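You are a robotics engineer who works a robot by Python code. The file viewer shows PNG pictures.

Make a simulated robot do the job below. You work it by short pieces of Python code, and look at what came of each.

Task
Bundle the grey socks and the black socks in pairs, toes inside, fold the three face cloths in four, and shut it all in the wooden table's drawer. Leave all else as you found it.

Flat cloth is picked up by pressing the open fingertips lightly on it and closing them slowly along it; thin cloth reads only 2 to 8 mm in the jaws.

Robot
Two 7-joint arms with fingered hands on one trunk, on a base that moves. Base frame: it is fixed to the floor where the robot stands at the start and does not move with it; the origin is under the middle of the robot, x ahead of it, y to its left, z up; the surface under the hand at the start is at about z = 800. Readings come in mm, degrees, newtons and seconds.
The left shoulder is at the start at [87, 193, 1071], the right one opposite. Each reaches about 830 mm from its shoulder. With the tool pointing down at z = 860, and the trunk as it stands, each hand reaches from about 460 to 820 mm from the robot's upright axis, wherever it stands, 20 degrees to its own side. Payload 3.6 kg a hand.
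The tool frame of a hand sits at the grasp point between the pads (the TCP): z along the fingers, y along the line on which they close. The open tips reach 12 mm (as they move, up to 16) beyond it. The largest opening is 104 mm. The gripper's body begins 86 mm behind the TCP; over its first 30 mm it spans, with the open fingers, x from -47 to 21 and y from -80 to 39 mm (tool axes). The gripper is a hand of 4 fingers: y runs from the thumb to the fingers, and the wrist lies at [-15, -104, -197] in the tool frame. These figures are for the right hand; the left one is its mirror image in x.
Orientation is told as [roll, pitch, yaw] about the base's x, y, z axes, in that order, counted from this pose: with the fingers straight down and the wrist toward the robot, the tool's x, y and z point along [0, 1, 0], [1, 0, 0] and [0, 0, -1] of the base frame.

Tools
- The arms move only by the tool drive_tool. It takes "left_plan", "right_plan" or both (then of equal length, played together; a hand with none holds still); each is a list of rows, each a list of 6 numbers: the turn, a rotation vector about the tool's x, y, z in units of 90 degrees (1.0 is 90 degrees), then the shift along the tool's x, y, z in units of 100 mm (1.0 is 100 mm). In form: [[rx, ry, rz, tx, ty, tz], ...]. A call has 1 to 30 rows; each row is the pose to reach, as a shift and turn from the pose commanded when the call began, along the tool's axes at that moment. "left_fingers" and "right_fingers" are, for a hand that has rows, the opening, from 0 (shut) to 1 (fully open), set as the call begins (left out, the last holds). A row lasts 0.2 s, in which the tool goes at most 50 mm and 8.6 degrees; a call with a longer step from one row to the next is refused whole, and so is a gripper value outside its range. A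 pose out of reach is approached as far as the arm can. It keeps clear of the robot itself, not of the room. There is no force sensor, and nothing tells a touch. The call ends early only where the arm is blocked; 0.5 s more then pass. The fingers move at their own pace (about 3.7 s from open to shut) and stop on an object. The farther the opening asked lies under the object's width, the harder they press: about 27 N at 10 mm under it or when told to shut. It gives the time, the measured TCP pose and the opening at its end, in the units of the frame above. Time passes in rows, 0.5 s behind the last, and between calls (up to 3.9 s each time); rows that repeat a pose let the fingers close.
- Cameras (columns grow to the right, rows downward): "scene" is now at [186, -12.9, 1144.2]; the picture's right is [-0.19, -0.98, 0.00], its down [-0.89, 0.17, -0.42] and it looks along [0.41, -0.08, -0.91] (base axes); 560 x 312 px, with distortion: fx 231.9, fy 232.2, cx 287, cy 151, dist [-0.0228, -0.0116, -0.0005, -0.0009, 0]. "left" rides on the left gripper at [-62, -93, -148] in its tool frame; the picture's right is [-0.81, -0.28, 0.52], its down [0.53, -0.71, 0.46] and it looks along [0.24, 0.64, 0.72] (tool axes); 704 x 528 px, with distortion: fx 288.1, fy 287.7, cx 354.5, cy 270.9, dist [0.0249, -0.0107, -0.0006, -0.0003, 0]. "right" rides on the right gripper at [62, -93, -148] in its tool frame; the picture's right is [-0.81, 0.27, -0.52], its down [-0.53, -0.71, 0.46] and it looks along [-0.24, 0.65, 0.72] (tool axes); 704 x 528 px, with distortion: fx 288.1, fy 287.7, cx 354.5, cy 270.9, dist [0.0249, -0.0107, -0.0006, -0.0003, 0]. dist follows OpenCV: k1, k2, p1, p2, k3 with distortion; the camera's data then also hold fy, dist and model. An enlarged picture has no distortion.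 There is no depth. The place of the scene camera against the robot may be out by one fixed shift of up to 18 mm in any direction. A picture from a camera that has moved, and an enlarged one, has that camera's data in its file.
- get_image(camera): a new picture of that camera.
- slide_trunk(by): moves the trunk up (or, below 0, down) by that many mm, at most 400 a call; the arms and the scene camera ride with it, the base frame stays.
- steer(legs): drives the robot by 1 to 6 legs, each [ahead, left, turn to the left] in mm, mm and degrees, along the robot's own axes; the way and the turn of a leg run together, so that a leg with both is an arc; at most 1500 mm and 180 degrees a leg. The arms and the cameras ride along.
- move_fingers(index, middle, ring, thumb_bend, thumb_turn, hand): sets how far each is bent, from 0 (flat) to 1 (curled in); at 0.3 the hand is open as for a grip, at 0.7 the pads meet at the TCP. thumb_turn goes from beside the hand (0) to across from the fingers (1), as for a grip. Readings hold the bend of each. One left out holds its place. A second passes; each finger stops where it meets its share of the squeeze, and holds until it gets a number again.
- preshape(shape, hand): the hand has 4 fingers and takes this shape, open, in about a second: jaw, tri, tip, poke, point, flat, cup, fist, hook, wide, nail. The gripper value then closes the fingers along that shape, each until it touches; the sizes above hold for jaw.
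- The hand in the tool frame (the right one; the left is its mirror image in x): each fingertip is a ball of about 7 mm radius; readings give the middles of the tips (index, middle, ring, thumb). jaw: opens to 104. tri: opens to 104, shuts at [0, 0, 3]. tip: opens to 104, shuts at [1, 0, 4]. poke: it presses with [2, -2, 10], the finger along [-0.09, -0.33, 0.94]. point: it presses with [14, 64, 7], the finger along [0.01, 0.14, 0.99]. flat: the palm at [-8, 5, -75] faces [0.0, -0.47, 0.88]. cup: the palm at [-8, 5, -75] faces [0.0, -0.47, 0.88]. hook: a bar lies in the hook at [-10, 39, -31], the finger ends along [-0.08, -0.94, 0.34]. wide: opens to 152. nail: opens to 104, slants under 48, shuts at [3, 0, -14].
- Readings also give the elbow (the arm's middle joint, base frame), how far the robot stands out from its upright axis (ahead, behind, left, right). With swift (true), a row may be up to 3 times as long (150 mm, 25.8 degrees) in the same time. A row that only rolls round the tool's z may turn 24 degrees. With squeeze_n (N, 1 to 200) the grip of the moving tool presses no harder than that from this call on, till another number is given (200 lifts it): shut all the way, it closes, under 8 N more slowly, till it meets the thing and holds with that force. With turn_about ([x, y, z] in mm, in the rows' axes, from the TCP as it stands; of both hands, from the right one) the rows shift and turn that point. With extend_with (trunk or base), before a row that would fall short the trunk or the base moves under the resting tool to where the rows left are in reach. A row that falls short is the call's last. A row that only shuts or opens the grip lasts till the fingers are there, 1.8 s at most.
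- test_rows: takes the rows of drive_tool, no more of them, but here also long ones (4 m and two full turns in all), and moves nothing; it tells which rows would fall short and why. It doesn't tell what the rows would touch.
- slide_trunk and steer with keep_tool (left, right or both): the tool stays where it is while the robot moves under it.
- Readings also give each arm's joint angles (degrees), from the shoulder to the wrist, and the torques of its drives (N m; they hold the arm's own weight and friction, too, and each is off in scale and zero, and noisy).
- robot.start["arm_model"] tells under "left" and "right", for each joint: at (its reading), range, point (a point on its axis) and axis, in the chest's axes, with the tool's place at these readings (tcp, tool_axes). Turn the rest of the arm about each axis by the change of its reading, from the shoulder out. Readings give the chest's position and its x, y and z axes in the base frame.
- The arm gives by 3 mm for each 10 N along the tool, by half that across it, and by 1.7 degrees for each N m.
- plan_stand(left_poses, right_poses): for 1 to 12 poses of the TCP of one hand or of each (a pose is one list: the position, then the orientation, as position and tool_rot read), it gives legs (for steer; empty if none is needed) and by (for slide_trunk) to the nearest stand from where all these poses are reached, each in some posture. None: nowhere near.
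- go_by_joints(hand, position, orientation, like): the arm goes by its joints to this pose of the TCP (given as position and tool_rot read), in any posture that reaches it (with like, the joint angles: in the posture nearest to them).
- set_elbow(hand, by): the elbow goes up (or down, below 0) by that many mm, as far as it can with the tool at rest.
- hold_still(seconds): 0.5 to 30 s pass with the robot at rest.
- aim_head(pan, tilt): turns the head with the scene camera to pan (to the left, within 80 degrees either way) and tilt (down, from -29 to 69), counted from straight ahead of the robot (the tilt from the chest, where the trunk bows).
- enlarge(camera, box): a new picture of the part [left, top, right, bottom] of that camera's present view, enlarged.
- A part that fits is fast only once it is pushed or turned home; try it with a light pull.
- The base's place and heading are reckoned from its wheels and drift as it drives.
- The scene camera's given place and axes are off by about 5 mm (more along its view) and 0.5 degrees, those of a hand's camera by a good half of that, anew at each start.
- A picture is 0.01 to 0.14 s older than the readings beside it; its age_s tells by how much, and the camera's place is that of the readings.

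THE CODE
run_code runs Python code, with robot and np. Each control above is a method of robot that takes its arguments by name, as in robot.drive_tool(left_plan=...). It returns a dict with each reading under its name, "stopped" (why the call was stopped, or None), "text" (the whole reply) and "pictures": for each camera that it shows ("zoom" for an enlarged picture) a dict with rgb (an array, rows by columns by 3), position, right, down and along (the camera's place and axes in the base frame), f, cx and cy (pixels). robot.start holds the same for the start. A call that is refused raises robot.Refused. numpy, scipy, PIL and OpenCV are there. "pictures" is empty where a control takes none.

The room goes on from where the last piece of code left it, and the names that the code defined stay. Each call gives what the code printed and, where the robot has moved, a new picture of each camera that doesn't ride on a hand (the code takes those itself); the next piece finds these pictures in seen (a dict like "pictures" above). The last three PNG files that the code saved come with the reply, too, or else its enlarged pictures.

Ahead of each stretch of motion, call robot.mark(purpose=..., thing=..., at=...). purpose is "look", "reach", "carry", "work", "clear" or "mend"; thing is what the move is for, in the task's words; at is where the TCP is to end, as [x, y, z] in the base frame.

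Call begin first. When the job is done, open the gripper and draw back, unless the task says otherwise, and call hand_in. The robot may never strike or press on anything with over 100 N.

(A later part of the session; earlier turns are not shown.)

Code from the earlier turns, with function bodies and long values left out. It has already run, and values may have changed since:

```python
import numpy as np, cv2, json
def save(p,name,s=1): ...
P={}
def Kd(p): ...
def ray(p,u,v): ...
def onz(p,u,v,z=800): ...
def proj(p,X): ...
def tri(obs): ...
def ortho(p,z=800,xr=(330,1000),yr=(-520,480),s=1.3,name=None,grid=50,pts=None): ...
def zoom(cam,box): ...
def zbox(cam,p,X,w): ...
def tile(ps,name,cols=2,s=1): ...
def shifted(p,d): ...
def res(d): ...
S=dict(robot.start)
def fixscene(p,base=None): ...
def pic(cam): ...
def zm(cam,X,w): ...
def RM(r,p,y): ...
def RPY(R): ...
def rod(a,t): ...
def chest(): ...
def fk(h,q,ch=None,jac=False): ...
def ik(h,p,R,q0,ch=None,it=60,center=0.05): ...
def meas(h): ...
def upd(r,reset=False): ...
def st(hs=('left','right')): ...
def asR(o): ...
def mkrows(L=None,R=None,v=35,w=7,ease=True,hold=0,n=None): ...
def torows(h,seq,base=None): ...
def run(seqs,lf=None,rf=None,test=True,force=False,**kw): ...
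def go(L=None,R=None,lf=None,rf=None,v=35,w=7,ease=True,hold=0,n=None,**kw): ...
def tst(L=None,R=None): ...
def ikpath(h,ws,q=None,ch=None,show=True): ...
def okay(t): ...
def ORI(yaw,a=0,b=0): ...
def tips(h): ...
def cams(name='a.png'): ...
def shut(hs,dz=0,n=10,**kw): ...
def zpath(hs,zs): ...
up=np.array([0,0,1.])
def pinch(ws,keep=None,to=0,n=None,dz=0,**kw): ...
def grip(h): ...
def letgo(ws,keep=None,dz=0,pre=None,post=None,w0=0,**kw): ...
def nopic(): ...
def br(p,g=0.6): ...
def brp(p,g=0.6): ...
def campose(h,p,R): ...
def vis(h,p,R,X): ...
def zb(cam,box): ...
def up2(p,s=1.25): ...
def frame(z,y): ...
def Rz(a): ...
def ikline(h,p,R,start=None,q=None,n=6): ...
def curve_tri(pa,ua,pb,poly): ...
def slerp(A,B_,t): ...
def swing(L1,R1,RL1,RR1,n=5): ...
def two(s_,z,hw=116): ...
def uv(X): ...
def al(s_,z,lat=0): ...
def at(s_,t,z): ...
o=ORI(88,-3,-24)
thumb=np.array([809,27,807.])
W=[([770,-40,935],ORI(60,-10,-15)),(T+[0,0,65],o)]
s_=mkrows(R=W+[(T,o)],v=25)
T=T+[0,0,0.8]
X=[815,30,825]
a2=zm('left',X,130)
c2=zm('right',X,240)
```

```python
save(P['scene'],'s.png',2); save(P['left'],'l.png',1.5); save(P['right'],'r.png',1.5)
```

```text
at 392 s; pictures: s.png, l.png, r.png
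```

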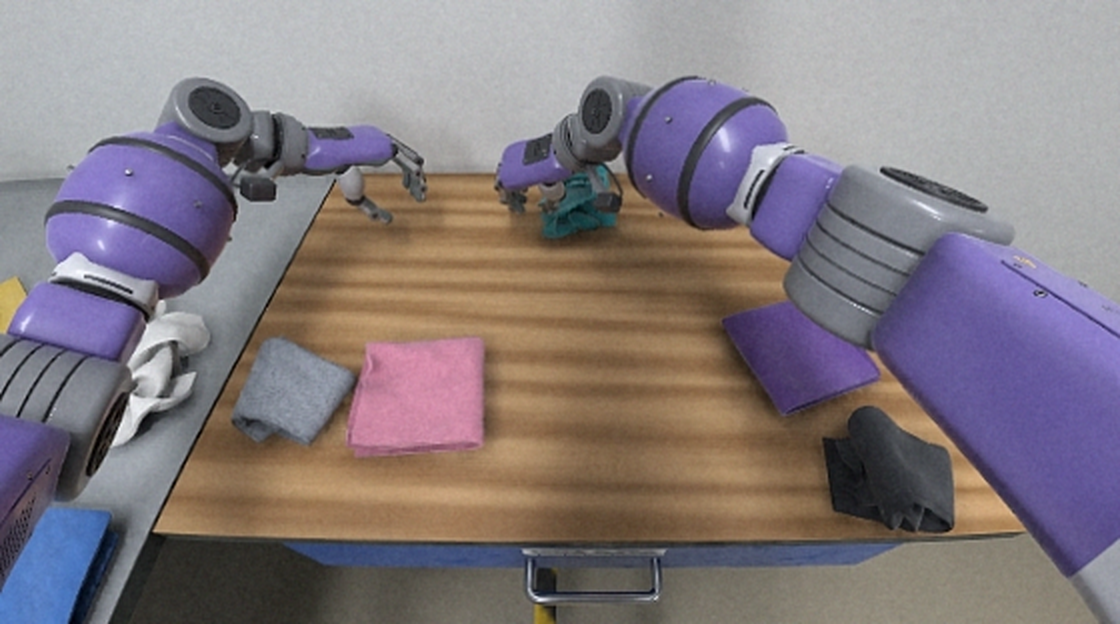

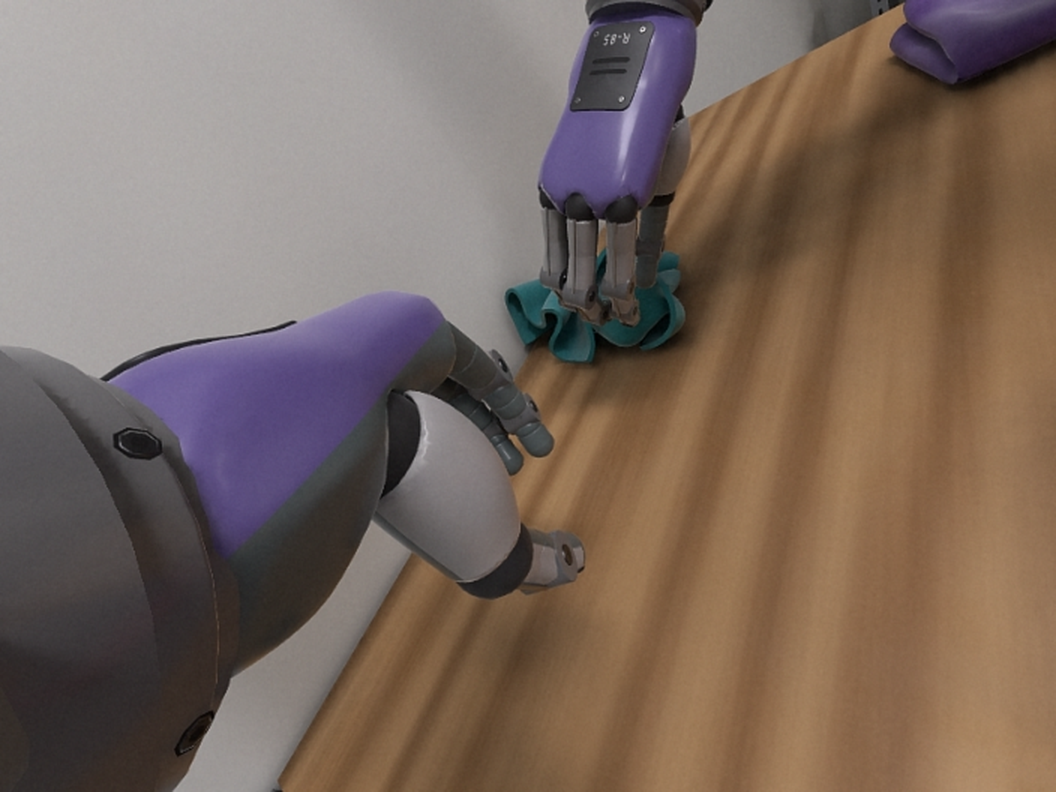

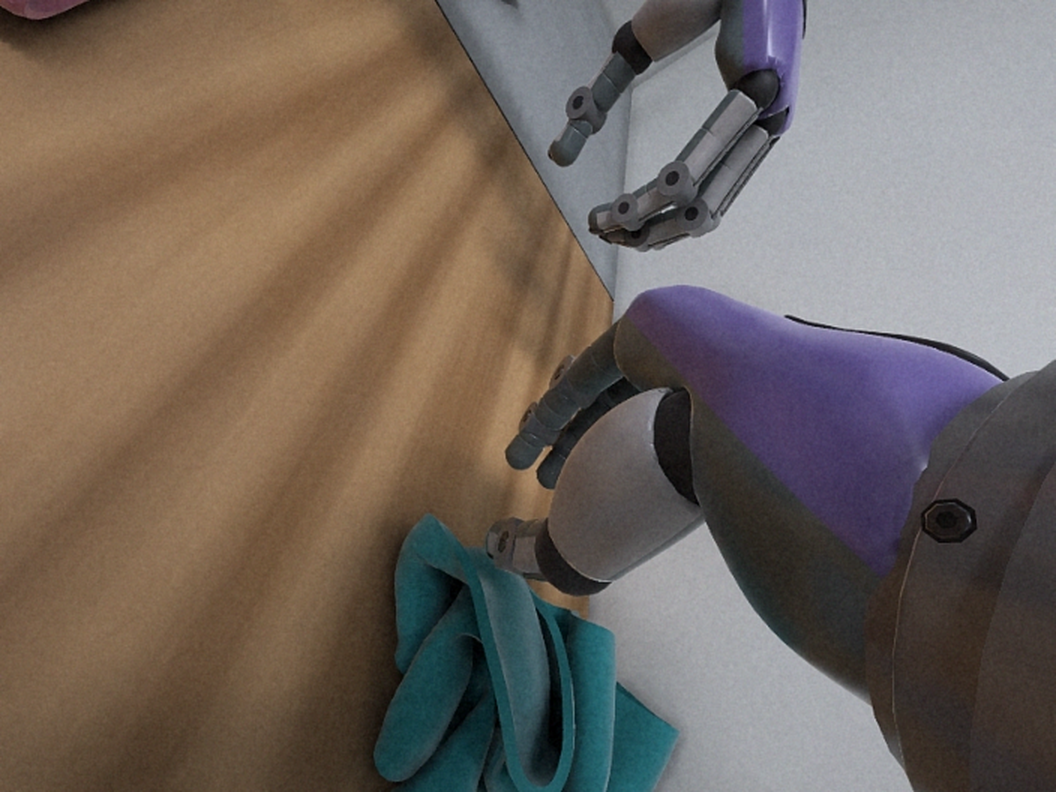

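```python
X=np.array([820,30,815.])
zl=zm('left',X,130);zr=zm('right',X,260);zs=zm('scene',X,70)
save(zl,'zl.png',1.3);save(zr,'zr.png',1.3);save(zs,'zs.png',1.5)
print(tips('right'),T,zl['rgb'].shape)
for z in (zl,zr,zs):
    print([np.round(proj(z,np.array(q,float))) for q in [(809,27,808),(822,44,807),(797,26,838),(804,15,847),(838,43,815),(871,54,812)]])
```

```text
[[804.3  64.7 858.9]
 [820.6  62.8 865.9]
 [833.4  62.8 874.5]
 [808.6  26.9 859.4]] [808.43770932  45.861641   811.53126359] (525, 704, 3)
[array([[418., 272.]]), array([[340., 335.]]), array([[414., 157.]]), array([[385.,  93.]]), array([[265., 312.]]), array([[140., 365.]])]
[array([[300., 258.]]), array([[352., 225.]]), array([[354., 227.]]), array([[387., 285.]]), array([[406., 253.]]), array([[471., 273.]])]
[array([[287., 192.]]), array([[248., 169.]]), array([[283., 153.]]), array([[314., 123.]]), array([[254., 126.]]), array([[238.,  77.]])]
at 392 s; pictures: zl.png, zr.png, zs.png
```

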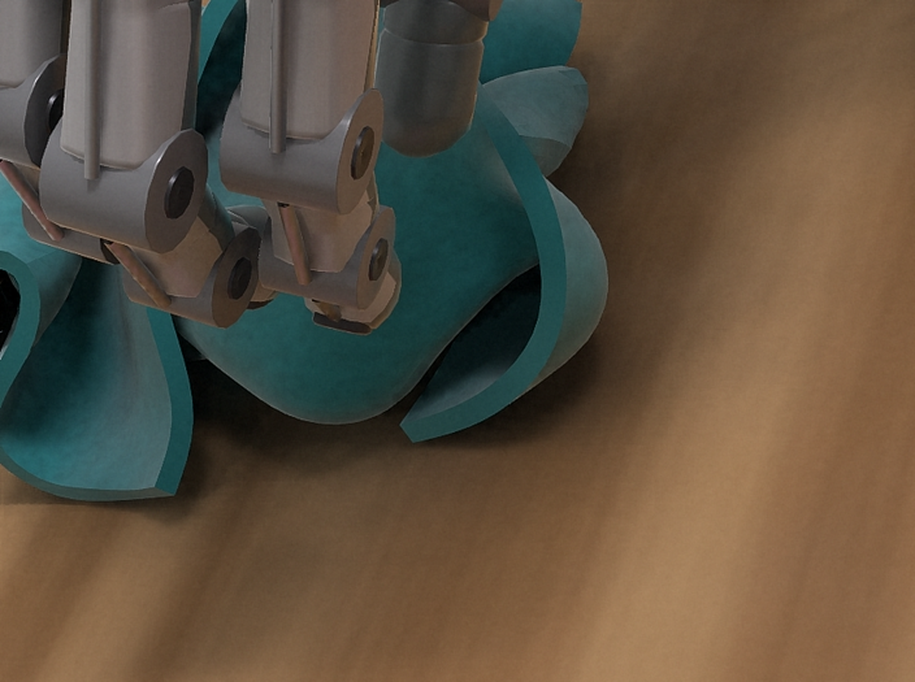

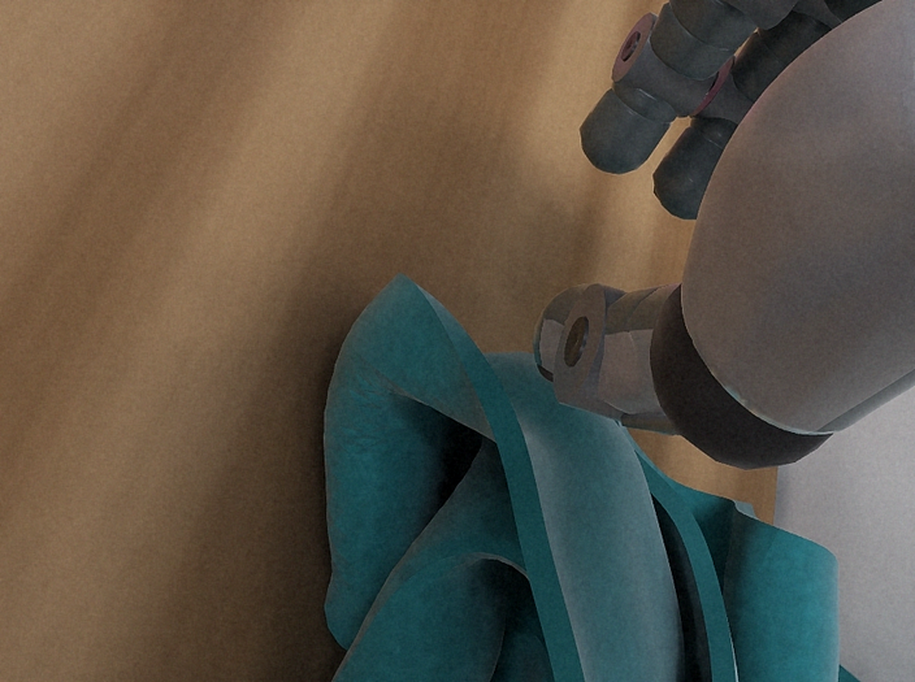

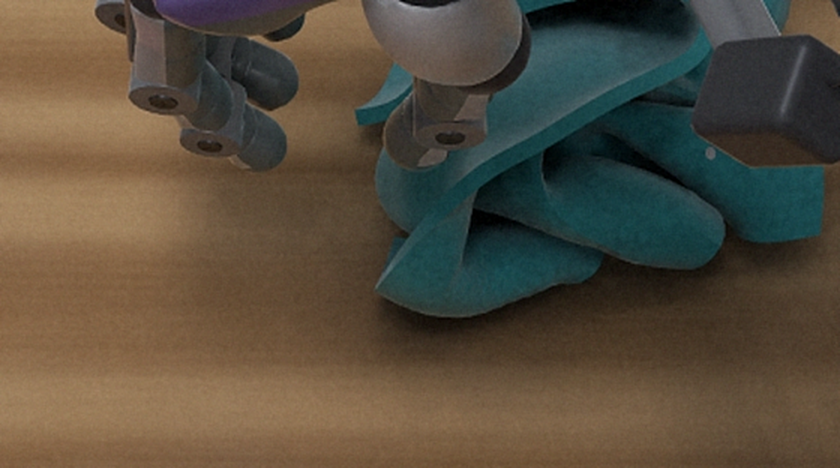

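```python
XA=np.array([878,40,820.])
zlA=zm('left',XA,110);zsA=zm('scene',XA,60)
save(zlA,'zl.png',1.3);save(zsA,'zs.png',1.3)
print(zlA['position'],zsA['position'])
```

```text
[ 626.2  261.7 1014.7] [ 283.07625594  -53.226532   1287.39745176]
at 392 s; pictures: zl.png, zs.png
```

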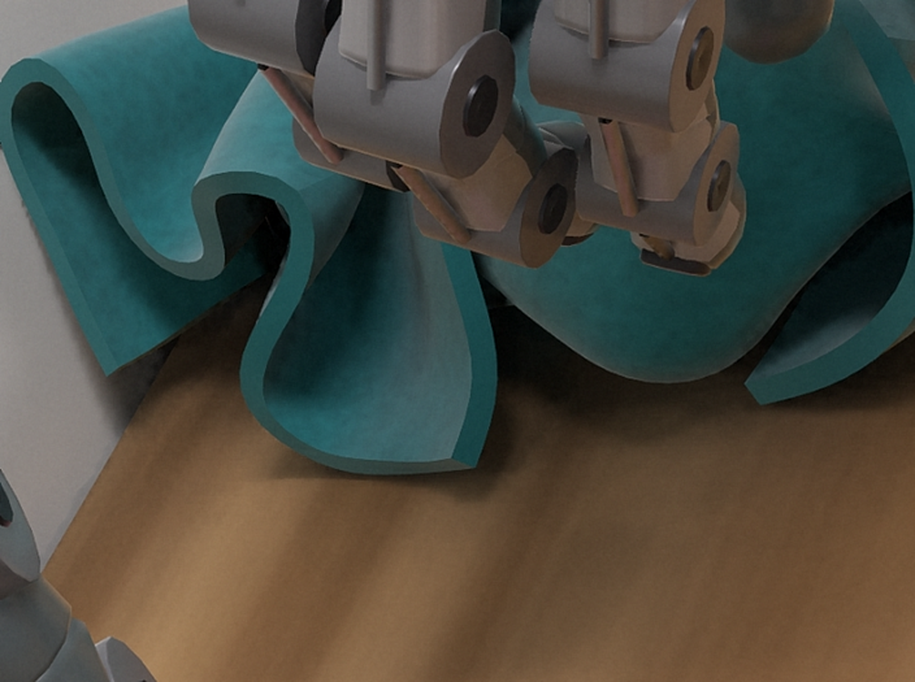

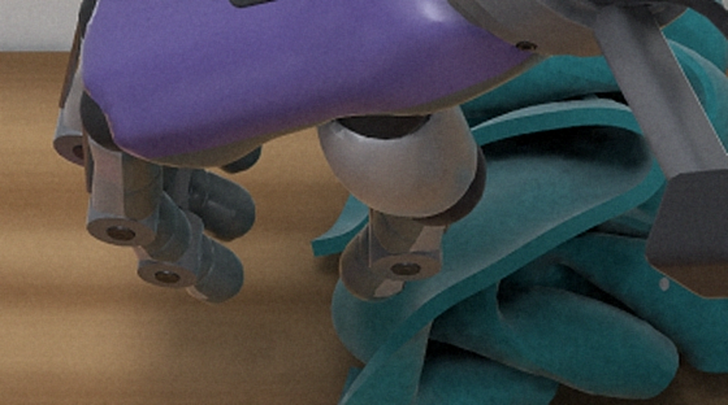

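```python
oL=ORI(-20,-18)
Lw=[((800,150,892),ORI(-33,-16)),((852,56,868),oL)]
Rw=[((775,0,898),ORI(75,-10,-16)),((690,-150,915),ORI(45,-20,0))]
ikpath('left',Lw+[((872,45,813),oL)]);ikpath('right',Rw)
print(vis('left',(852,56,868),oL,np.array([[871,54,812],[885,38,815],[855,50,805.]])))
robot.mark(purpose='reach',thing='teal face cloth, free corner',at=[852,56,868])
go(L=Lw,R=Rw,lf=22,rf=34);st()
for c in ['scene','left','right']: pic(c)
zlB=zm('left',XA,220);zsB=zm('scene',XA,60)
save(zlB,'zl.png',1.3);save(zsB,'zs.png',1.3);print(tips('left'))
```

```text
l [800, 150, 892] [0.0, -16.0, -33.0] err 0 margin 50 [74, 27, -30, 66, 64, -54, -30] elbow [393.0, 272.0, 1015.0]
l [852, 56, 868] [0.0, -18.0, -20.0] err 0 margin 36 [78, 13, -39, 57, 39, -41, -3] elbow [427.0, 199.0, 1015.0]
l [872, 45, 813] [0.0, -18.0, -20.0] err 0 margin 28 [83, 5, -42, 31, 52, -27, -18] elbow [448.0, 155.0, 1036.0]
r [775, 0, 898] [-16.0, -10.0, 75.0] err 0 margin 44 [93, 21, -70, 69, 76, -43, -35] elbow [491.0, -320.0, 1075.0]
r [690, -150, 915] [-0.0, -20.0, 45.0] err 0 margin 35 [75, 55, -59, 109, 58, -35, 11] elbow [382.0, -486.0, 1066.0]
[(390, 351, 'ok'), (394, 326, 'ok'), (409, 365, 'ok')]
L [851.8, 55.9, 868.0] [-0.1, -17.9, -20.1] w 21.6 cmd [852.  56. 868.] q [77, 11, -33, 57, 37, -43, -6]
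R [689.5, -150.4, 914.8] [-0.1, -20.0, 45.2] w 33.1 cmd [ 690. -150.  915.] q [85, 58, -74, 109, 57, -30, 18]
[[867.   43.4 869.9]
 [873.2  60.  869.5]
 [878.   75.3 873.5]
 [836.8  62.1 860. ]]
at 395 s; pictures: scene, zl.png, zs.png
```

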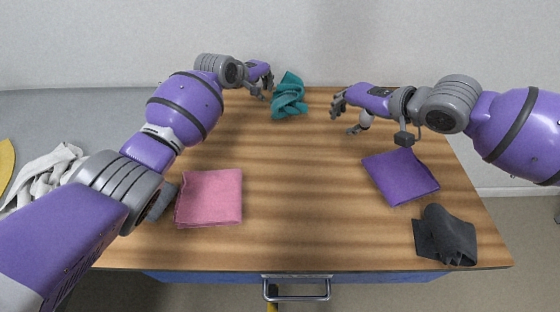

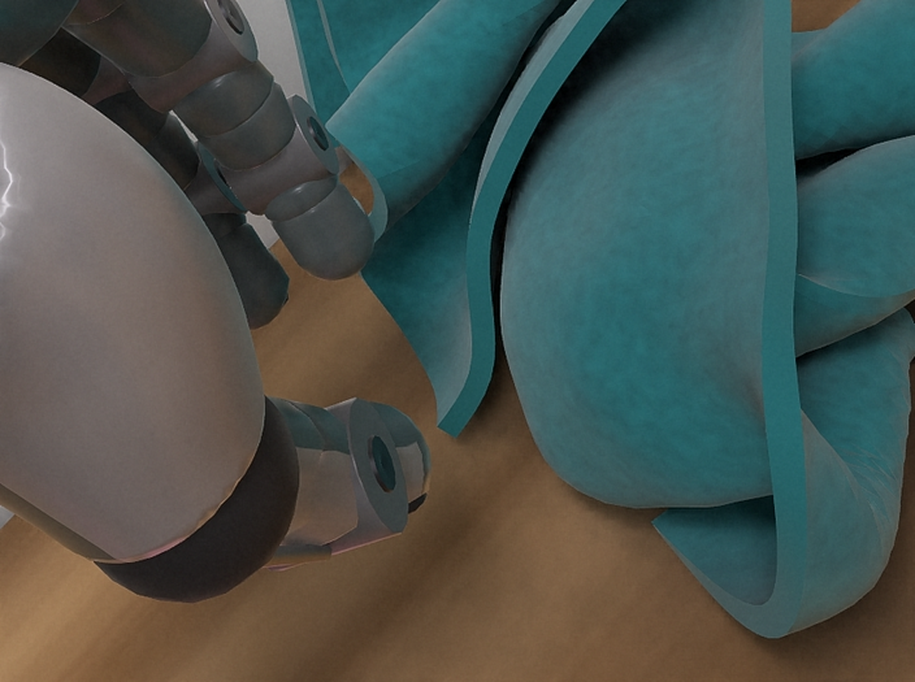

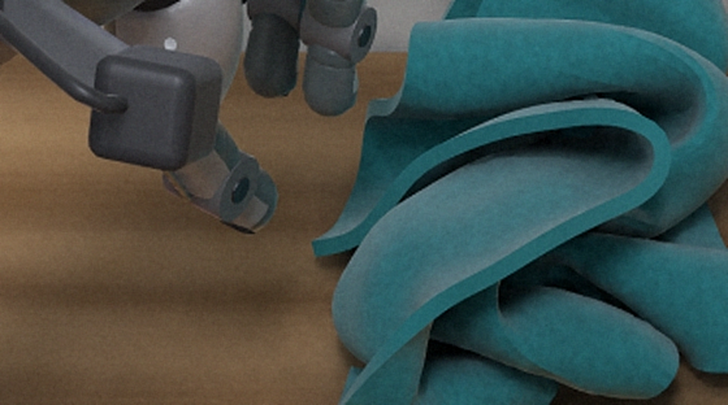

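```python
k=1.3
d=lambda u,v:(u/k,v/k)
print('tip',tri([(zlA,*d(468,462)),(zlB,*d(448,430))]))
polyA=[d(*q) for q in [(468,462),(480,410),(484,360),(475,310),(457,250)]]
for q in [(470,400),(483,360),(482,300),(482,240),(495,190)]:
    print('BA',q,curve_tri(zlB,d(*q),zlA,polyA))
polyD=[d(*q) for q in [(455,460),(400,462),(340,458),(290,435),(263,400),(268,360),(295,310),(312,250),(300,195),(250,173),(205,180)]]
for q in [(435,400),(420,355),(400,325),(375,290),(365,268)]:
    print('AD',q,curve_tri(zlB,d(*q),zlA,polyD))
bul=[d(*q) for q in [(480,275),(520,310),(570,350),(620,375),(670,382),(720,370),(760,340)]]
for q in [(502,300),(510,370),(530,430),(560,478),(610,503),(680,508)]:
    print('bulge',q,curve_tri(zlB,d(*q),zlA,bul))
print('B tip',tri([(zlA,*d(746,385)),(zlB,*d(653,523))]))
```

```text
tip (array([877.62389097,  53.1163497 , 807.05624583]), [0.2, 0.2])
BA (470, 400) (array([886.3,  46. , 800. ]), 0.1)
BA (483, 360) (array([880.5,  38.6, 810.9]), 0.0)
BA (482, 300) (array([879.2,  31. , 823.6]), 0.0)
BA (482, 240) (array([886.7,  22.4, 826. ]), 1.4)
BA (495, 190) (array([900. ,  11.6, 819.2]), 3.7)
AD (435, 400) (array([886.8,  51.2, 806. ]), 0.0)
AD (420, 355) (array([903. ,  47.3, 803. ]), 0.0)
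AD (400, 325) (array([913.8,  46.1, 803.7]), 0.1)
AD (375, 290) (array([922.1,  44.8, 809.3]), 0.0)
AD (365, 268) (array([924.5,  43. , 813.9]), 0.0)
bulge (502, 300) (array([877.3,  28.3, 821.7]), 0.0)
bulge (510, 370) (array([864.7,  36.7, 819.9]), 0.1)
bulge (530, 430) (array([854.8,  41.6, 816.1]), 0.1)
bulge (560, 478) (array([845.6,  43.6, 812.9]), 0.1)
bulge (610, 503) (array([837.4,  40.4, 809.6]), 0.0)
bulge (680, 508) (array([830.4,  33. , 808. ]), 1.4)
B tip (array([833.9565585 ,  37.54688967, 803.76844789]), [0.6, 0.6])
at 395 s; pictures: none, as the robot has not moved
```

```python
oL=ORI(-12,-17)
ft=np.array(S['left_fingertips']);print(ft)
T=np.array([898,33.5,0])-oL@ft[0];T[2]=807.3-(oL@ft[3])[2]
print(T,np.round(T+ft@oL.T,1))
Lw=[(T+[-6,5,28],oL),(T,oL)]
ikpath('left',Lw+[(T+oL[:,1]*[1,1,0]*11-up*3.5,oL)])
print(tst(Lw,None))
```

```text
[[ -6.5  18.3   3.9]
 [ 11.2  18.3   4.3]
 [ 27.2  18.8   0.2]
 [  0.7 -17.9   2.6]]
[881.11814172  43.73356362 815.01984588] [[898.   33.5 816.6]
 [901.8  50.8 816.3]
 [904.4  66.6 820.3]
 [865.3  47.8 807.3]]
l [875.0, 49.0, 843.0] [-0.0, -17.0, -12.0] err 0 margin 28 [81, 5, -38, 42, 28, -36, 6] elbow [443.0, 158.0, 1027.0]
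l [881.0, 44.0, 815.0] [-0.0, -17.0, -12.0] err 0 margin 25 [85, 2, -42, 28, 34, -27, 2] elbow [453.0, 137.0, 1043.0]
l [891.0, 42.0, 812.0] [-0.0, -17.0, -12.0] err 4 margin 9 [92, -4, -49, 11, 54, -19, -11] elbow [467.0, 106.0, 1075.0]
every row is in reach
left fingertips at the last pose, as now bent (base frame): [[897.0, 34.0, 816.0], [901.0, 51.0, 816.0], [904.0, 66.0, 820.0], [864.0, 47.0, 806.0]]
{'stopped': None, 'text': 'every row is in reach\nleft fingertips at the last pose, as now bent (base frame): [[897.0, 34.0, 816.0], [901.0, 51.0, 816.0], [904.0, 66.0, 820.0], [864.0, 47.0, 806.0]]', 'every row is in reach': '', 'left fingertips at the last pose, as now bent (base frame)': [[897.0, 34.0, 816.0], [901.0, 51.0, 816.0], [904.0, 66.0, 820.0], [864.0, 47.0, 806.0]], 'pictures': {}}
at 395 s; pictures: scene
```

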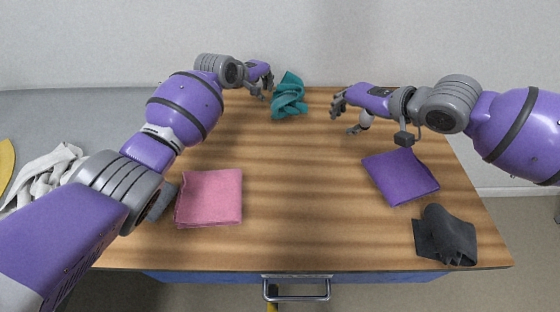

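```python
robot.mark(purpose='reach',thing='teal face cloth, free corner',at=T.round().tolist())
go(L=[(T+[-2,1,56],oL)])
r=robot.slide_trunk(by=-45);upd(r,True);st()
go(L=[(T,oL)],v=12);st();print(tips('left'))
for c in ['scene','left']: pic(c)
z1=zm('left',XA,220);z2=zm('scene',XA,60)
save(z1,'zl.png',1.3);save(z2,'zs.png',1.3)
```

```text
L [879.3, 44.6, 826.9] [-0.1, -17.1, -12.1] w 21.6 cmd [879.3  44.6 826.9] q [81, 1, -22, 51, 18, -45, 0]
R [690.1, -150.4, 870.6] [0.0, -19.9, 45.3] w 33.1 cmd [ 690.1 -150.4  870.6] q [69, 52, -47, 111, 58, -42, 6]
L [880.8, 43.9, 817.5] [-0.1, -17.2, -12.0] w 21.8 cmd [881.1  43.7 815. ] q [81, 1, -22, 49, 18, -43, -1]
R [689.5, -150.1, 870.3] [0.0, -19.9, 45.3] w 33.1 cmd [ 690.1 -150.4  870.6] q [69, 52, -47, 111, 58, -42, 6]
[[897.7  33.7 819.2]
 [902.1  50.5 819.1]
 [904.1  66.8 822.8]
 [865.   46.8 809.1]]
at 398 s; pictures: scene, zl.png, zs.png
```

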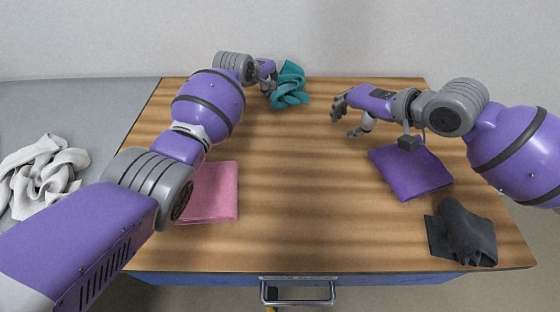

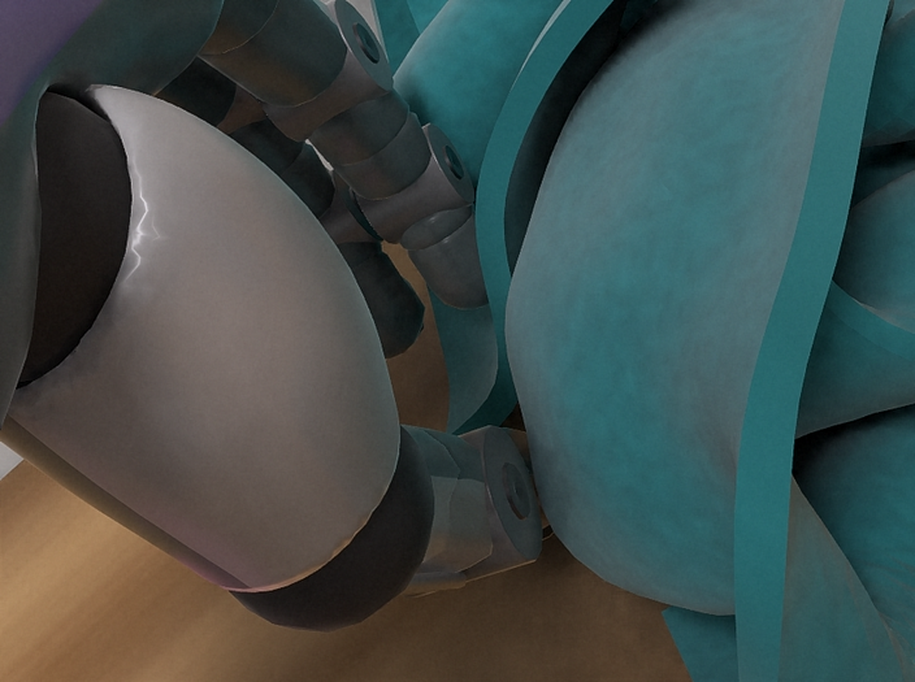

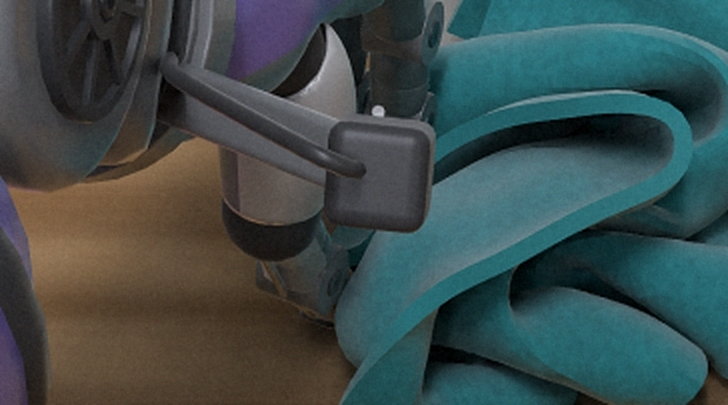

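```python
robot.mark(purpose='work',thing='teal face cloth, pinch the corner',at=[891,41,813])
pinch({'left':22},keep={'left':1},dz=-2.5,n=6,squeeze_n=20);grip('left');print(tips('left'))
for c in ['scene','left']: pic(c)
z1=zm('left',XA,220)
save(z1,'zl.png',1.3)
```

```text
left w 0.0 gap i/m [-5.4 -3.3] [[-6.2, 1.4, 4.3], [11.6, 0.0, 4.0], [26.7, -0.8, -0.6], [1.3, -2.6, 2.9]] z 813.1 cmd z 812.5
[[893.3  34.4 809.4]
 [895.6  52.1 809.3]
 [896.6  67.3 813.4]
 [890.7  42.6 809.6]]
at 399 s; pictures: scene, zl.png
```

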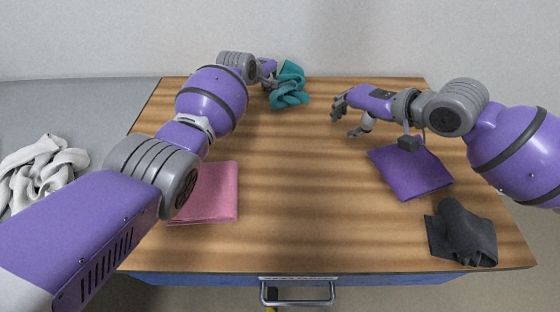

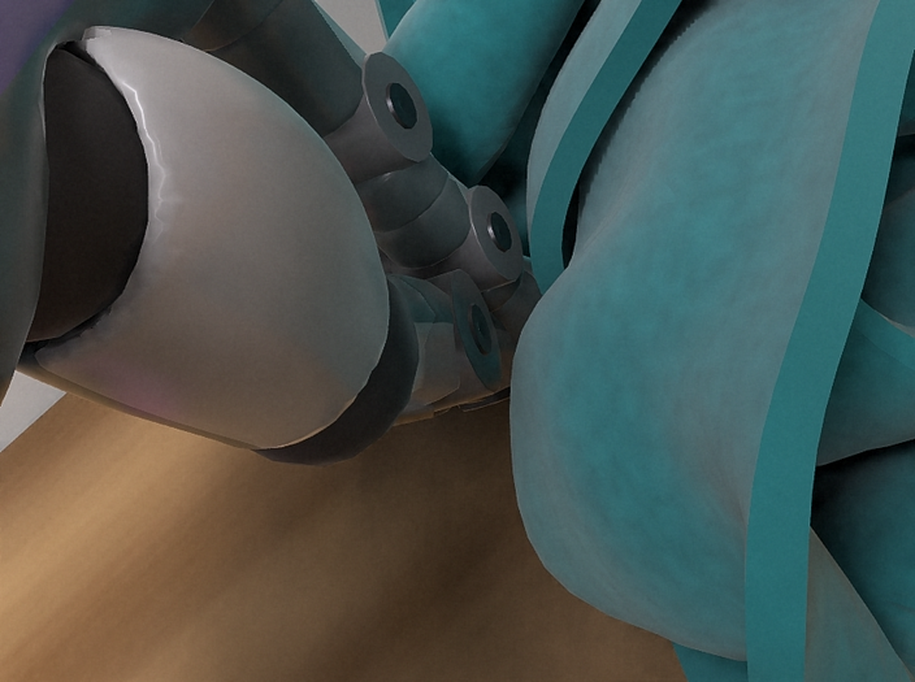

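```python
robot.mark(purpose='mend',thing='teal face cloth, missed corner',at=[868,62,852])
go(L=[((886,50,824),oL),((868,62,852),oL)],lf=24,v=14);st()
for c in ['scene','left']: pic(c)
zlC=zm('left',XA,260);zsC=zm('scene',XA,60)
save(zlC,'zl.png',1.3);save(zsC,'zs.png',1.3)
```

```text
L [867.4, 61.2, 850.6] [-0.1, -17.1, -12.0] w 24.6 cmd [868.  62. 852.] q [79, 4, -21, 60, 19, -52, 0]
R [690.0, -150.2, 869.8] [0.0, -19.9, 45.3] w 33.1 cmd [ 690.1 -150.4  870.6] q [69, 52, -47, 111, 58, -42, 6]
at 401 s; pictures: scene, zl.png, zs.png
```

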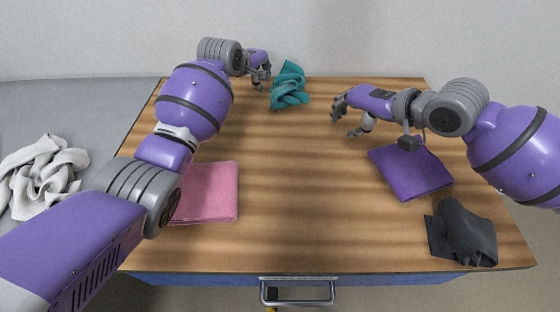

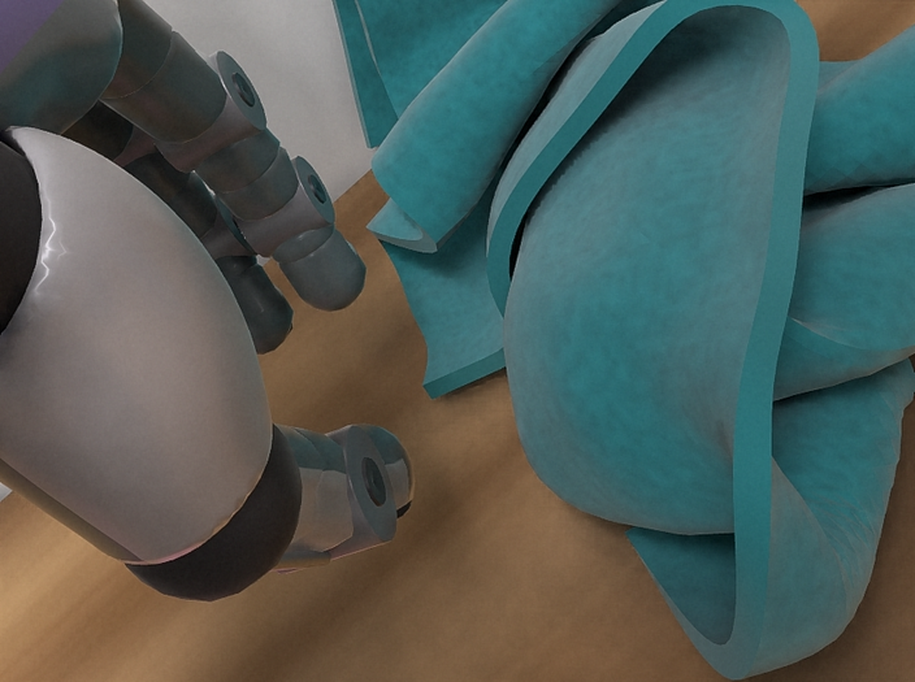

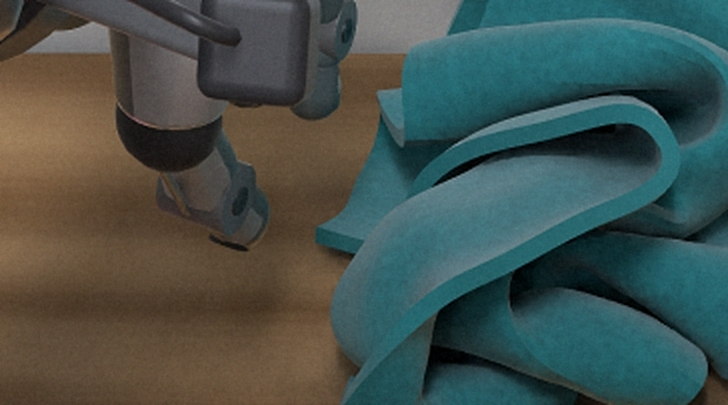

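```python
polyB=[d(*q) for q in [(410,432),(470,410),(520,380),(548,330),(553,270),(540,200),(505,140),(480,110)]]
for q in [(665,535),(700,585),(735,618),(770,628),(790,590),(789,530),(786,470),(780,400),(778,330)]:
    print('B hem',q,curve_tri(zlB,d(*q),zl,polyB))
polyS=[d(*q) for q in [(343,400),(365,365),(400,330),(450,290),(520,250),(600,210),(660,178)]]
for q in [(735,672),(752,620),(752,540),(753,450),(757,370),(778,270),(792,150),(802,60)]:
    print('B hem C/scene',q,curve_tri(zlC,d(*q),zsC,polyS))
print('A tip',tri([(zlC,*d(425,386)),(zsC,*d(317,231))]),onz(zlC,*d(425,386),806),onz(zlC,*d(503,352),806),onz(zlC,*d(400,280),806))
print('roll',tri([(zlC,*d(435,252)),(zsC,*d(402,145))]),tri([(zlC,*d(368,228)),(zsC,*d(379,92))]),tri([(zlC,*d(372,165)),(zsC,*d(405,48))]))
print(zlC['position'])
```

```text
B hem (665, 535) (array([830.6,  37.4, 803.1]), 0.0)
B hem (700, 585) (array([816.5,  39.3, 808.7]), 0.0)
B hem (735, 618) (array([806.1,  39.1, 813.5]), 0.0)
B hem (770, 628) (array([797.9,  37.1, 821.1]), 0.6)
B hem (790, 590) (array([802.2,  31.2, 816.4]), 0.5)
B hem (789, 530) (array([818.3,  22.9, 799.7]), 0.0)
B hem (786, 470) (array([799.4,  21.9, 839.4]), 0.0)
B hem (780, 400) (array([804.2,  15.9, 843.5]), 0.0)
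B hem (778, 330) (array([810.8,   8.7, 845.1]), 0.0)
B hem C/scene (735, 672) (array([791.6,  34.7, 831. ]), 0.3)
B hem C/scene (752, 620) (array([789.7,  29.3, 841.5]), 0.0)
B hem C/scene (752, 540) (array([794.3,  23.4, 846.4]), 0.1)
B hem C/scene (753, 450) (array([800.8,  16.2, 850.1]), 0.1)
B hem C/scene (757, 370) (array([807.3,   9.2, 852.6]), 0.2)
B hem C/scene (778, 270) (array([814.7,  -1.8, 855.8]), 0.1)
B hem C/scene (792, 150) (array([829.4, -16.8, 855.9]), 0.0)
B hem C/scene (802, 60) (array([841.6, -29.5, 856.4]), 0.0)
A tip (array([889.29056674,  54.03481246, 805.31569387]), [1.2, 1.2]) [889.05676728  52.82842023 806.        ] [882.5361108   34.60123661 806.        ] [923.25359537  44.0412978  806.        ]
roll (array([893.38251468,  32.55847175, 829.45969529]), [0.6, 0.6]) (array([915.36380552,  41.1466245 , 829.63637055]), [0.4, 0.4]) (array([890.096928  ,  30.65707394, 858.71555033]), [0.3, 0.3])
[725.1  28.5 965.6]
at 401 s; pictures: none, as the robot has not moved
```

```python
oR=ORI(38,-38)
G=np.array([818,14,842.])
H=G-oR[:,2]*42
Lw=[((835,120,885),ORI(-30,-22)),((770,200,925),ORI(-55,-28))]
Rw=[((730,-85,885),ORI(42,-28)),(H,oR)]
ikpath('left',Lw);ikpath('right',Rw+[(G,oR)])
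print(vis('right',H,oR,np.array([G,[807,9,850]])),vis('left',*Lw[-1],np.array([G,[798,37,822]])))
robot.mark(purpose='reach',thing='teal face cloth, standing hem',at=H.round().tolist())
go(L=Lw,R=Rw,lf=32,rf=22);st()
for c in ['scene','left','right']: pic(c)
zlD=zm('left',G,150);zrD=zm('right',G,260);zsD=zm('scene',G,60)
save(zlD,'zl.png',1.3);save(zrD,'zr.png',1.3);save(zsD,'zs.png',1.3);print(tips('right'))
```

```text
l [835, 120, 885] [0.0, -22.0, -30.0] err 0 margin 42 [78, 19, -21, 68, 54, -55, -27] elbow [415.0, 239.0, 959.0]
l [770, 200, 925] [0.0, -28.0, -55.0] err 0 margin 40 [81, 31, -14, 59, 90, -75, -63] elbow [400.0, 298.0, 990.0]
r [730, -85, 885] [0.0, -28.0, 42.0] err 0 margin 39 [70, 40, -47, 105, 43, -40, 14] elbow [406.0, -426.0, 959.0]
r [798.0, -2.0, 875.0] [0.0, -38.0, 38.0] err 0 margin 44 [71, 21, -46, 86, 26, -28, 17] elbow [433.0, -331.0, 928.0]
r [818.0, 14.0, 842.0] [0.0, -38.0, 38.0] err 0 margin 40 [74, 17, -50, 74, 27, -20, 15] elbow [443.0, -307.0, 931.0]
[(293, 374, 'ok'), (294, 374, 'ok')] [(439, 258, 'ok'), (457, 280, 'ok')]
L [769.3, 199.5, 924.5] [0.0, -28.0, -55.0] w 30.0 cmd [770. 200. 925.] q [80, 29, -11, 59, 87, -77, -63]
R [798.3, -1.8, 875.1] [0.3, -38.0, 37.9] w 20.7 cmd [797.6  -1.9 875.1] q [70, 20, -45, 85, 27, -28, 14]
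[[ 8.077e+02  1.310e+01  8.831e+02]
 [ 8.178e+02 -1.000e-01  8.828e+02]
 [ 8.272e+02 -1.440e+01  8.865e+02]
 [ 7.884e+02 -1.010e+01  8.614e+02]]
at 403 s; pictures: scene, zl.png, zr.png, zs.png
```

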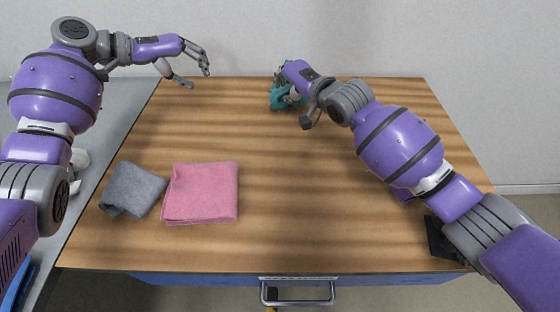

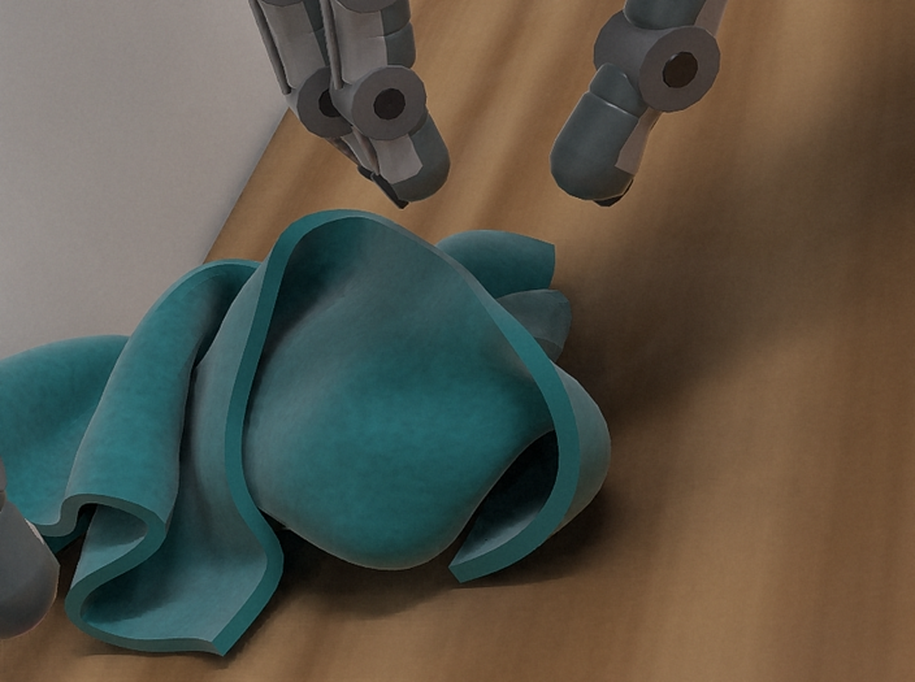

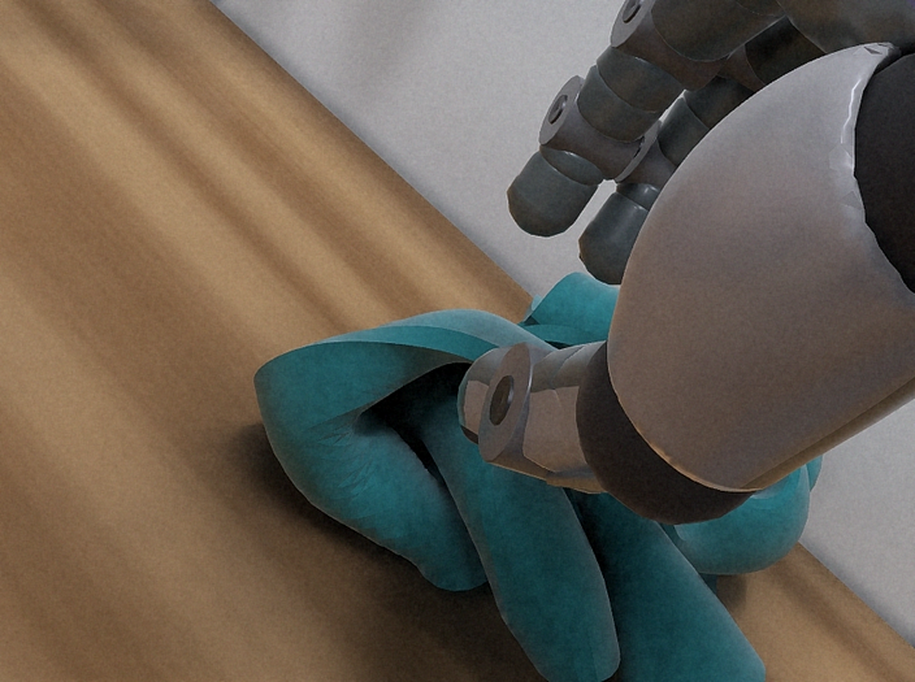

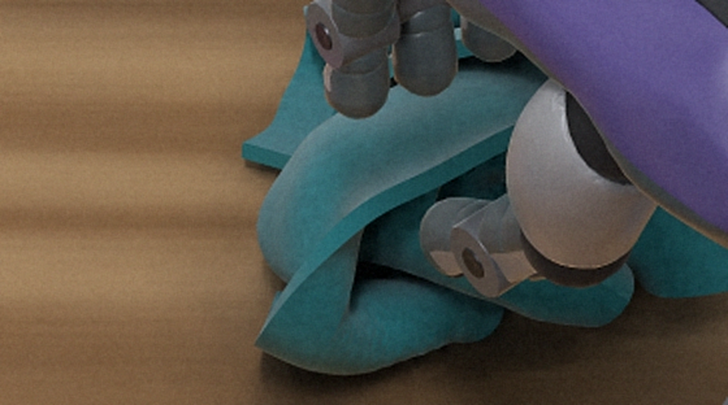

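```python
G=np.array([817,12,840.])
robot.mark(purpose='reach',thing='teal face cloth, standing hem',at=G.round().tolist())
go(R=[(G-oR[:,2]*18-oR[:,1]*2,oR),(G,oR)],v=16)
robot.mark(purpose='work',thing='teal face cloth, pinch the hem',at=G.round().tolist())
run({'right':[(G,oR)]},rf=0,test=False,squeeze_n=15);grip('right')
for c in ['left','right']: pic(c)
save(zm('left',G,150),'zl.png',1.3);save(zm('right',G,260),'zr.png',1.3)
```

```text
right w 0.0 gap i/m [3.9 3.8] [[5.8, 7.5, 5.3], [-12.0, 4.2, 5.4], [-26.7, 1.6, 0.2], [-0.4, -9.3, 4.6]] z 840.4 cmd z 840.0
at 406 s; pictures: scene, zl.png, zr.png
```

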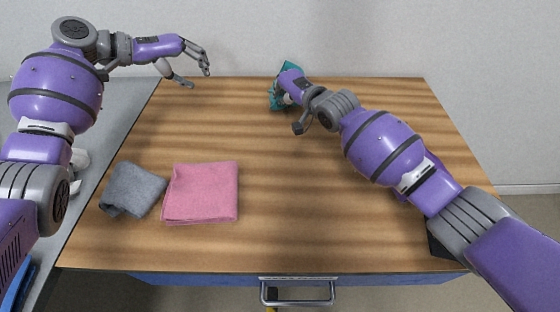

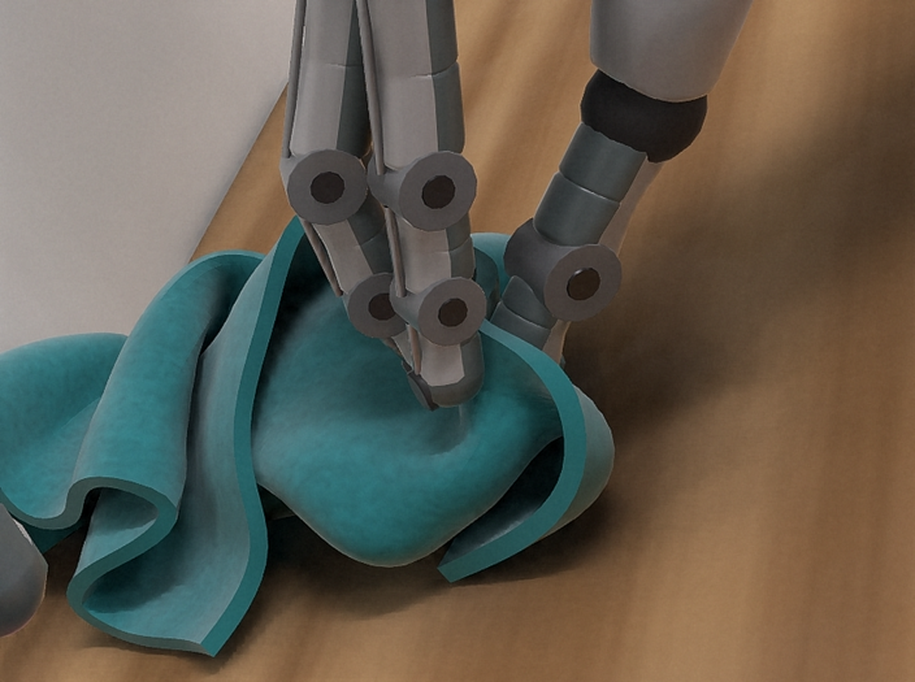

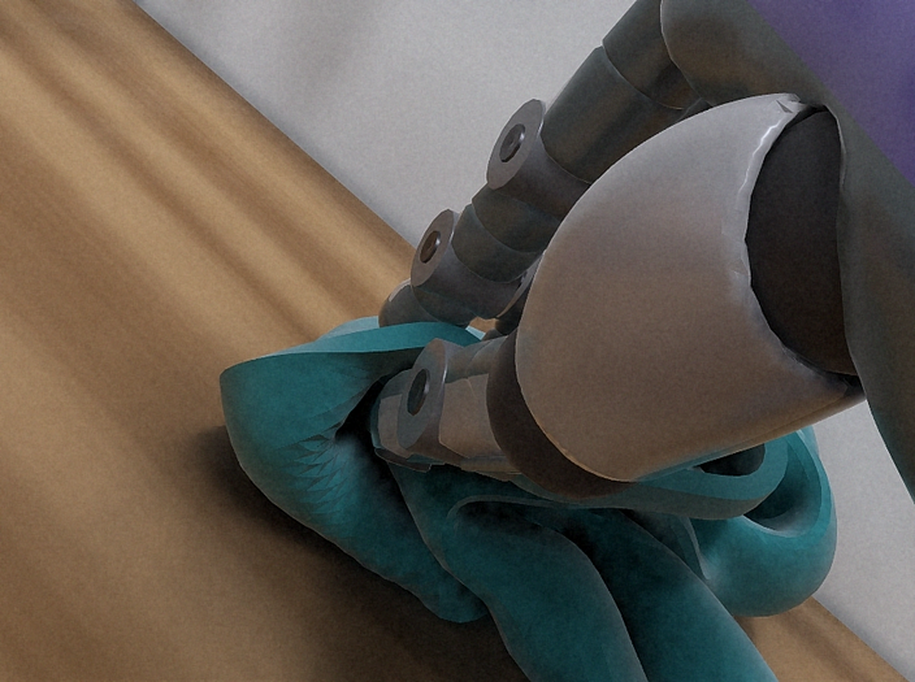

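```python
o2=ORI(32,-28)
Rw=[((805,5,900),oR),((745,-25,1020),ORI(35,-32)),((705,-45,1105),o2)]
oL2=ORI(-48,-30)
Lw=[((750,200,950),ORI(-54,-28)),((700,185,1030),ORI(-50,-29)),((665,165,1085),oL2)]
ikpath('right',Rw);ikpath('left',Lw)
print(vis('left',*Lw[-1],np.array([[705,-45,1105],[670,20,1080],[700,0,950.]])))
robot.mark(purpose='carry',thing='teal face cloth, lift to hang',at=[705,-45,1105])
go(L=Lw,R=Rw,v=30,hold=2);st();grip('right')
for c in ['scene','left','right']: pic(c)
save(P['scene'],'s.png',2); save(P['left'],'l.png',1.3); save(P['right'],'r.png',1.3)
```

```text
r [805, 5, 900] [0.0, -38.0, 38.0] err 0 margin 42 [74, 19, -45, 86, 28, -31, 15] elbow [443.0, -323.0, 936.0]
r [745, -25, 1020] [-0.0, -32.0, 35.0] err 0 margin 35 [82, 26, -42, 109, 31, -62, 27] elbow [464.0, -356.0, 980.0]
r [705, -45, 1105] [-0.0, -28.0, 32.0] err 0 margin 28 [100, 32, -47, 116, 42, -77, 39] elbow [491.0, -382.0, 1062.0]
l [750, 200, 950] [0.0, -28.0, -54.0] err 0 margin 40 [77, 34, -13, 69, 90, -75, -55] elbow [383.0, 313.0, 984.0]
l [700, 185, 1030] [-0.0, -29.0, -50.0] err 0 margin 43 [74, 44, -13, 92, 92, -72, -34] elbow [348.0, 352.0, 996.0]
l [665, 165, 1085] [0.0, -30.0, -48.0] err 0 margin 40 [76, 50, -14, 104, 92, -69, -20] elbow [335.0, 374.0, 1019.0]
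[(430, 170, 'ok'), (444, 211, 'ok'), (484, 300, 'ok')]
L [665.4, 163.9, 1084.7] [0.1, -30.1, -47.9] w 30.0 cmd [ 665.  165. 1085.] q [74, 41, -4, 104, 85, -79, -20]
R [704.8, -46.0, 1104.6] [0.1, -28.3, 31.9] w 0.0 cmd [ 705.  -45. 1105.] q [91, 24, -35, 117, 37, -84, 30]
right w 0.0 gap i/m [1.2 0.6] [[2.9, 6.2, 5.6], [-11.5, 1.6, 4.9], [-26.9, 0.0, 0.3], [-0.9, -8.4, 3.7]] z 1104.6 cmd z 1105.0
at 409 s; pictures: scene, s.png, l.png, r.png
```

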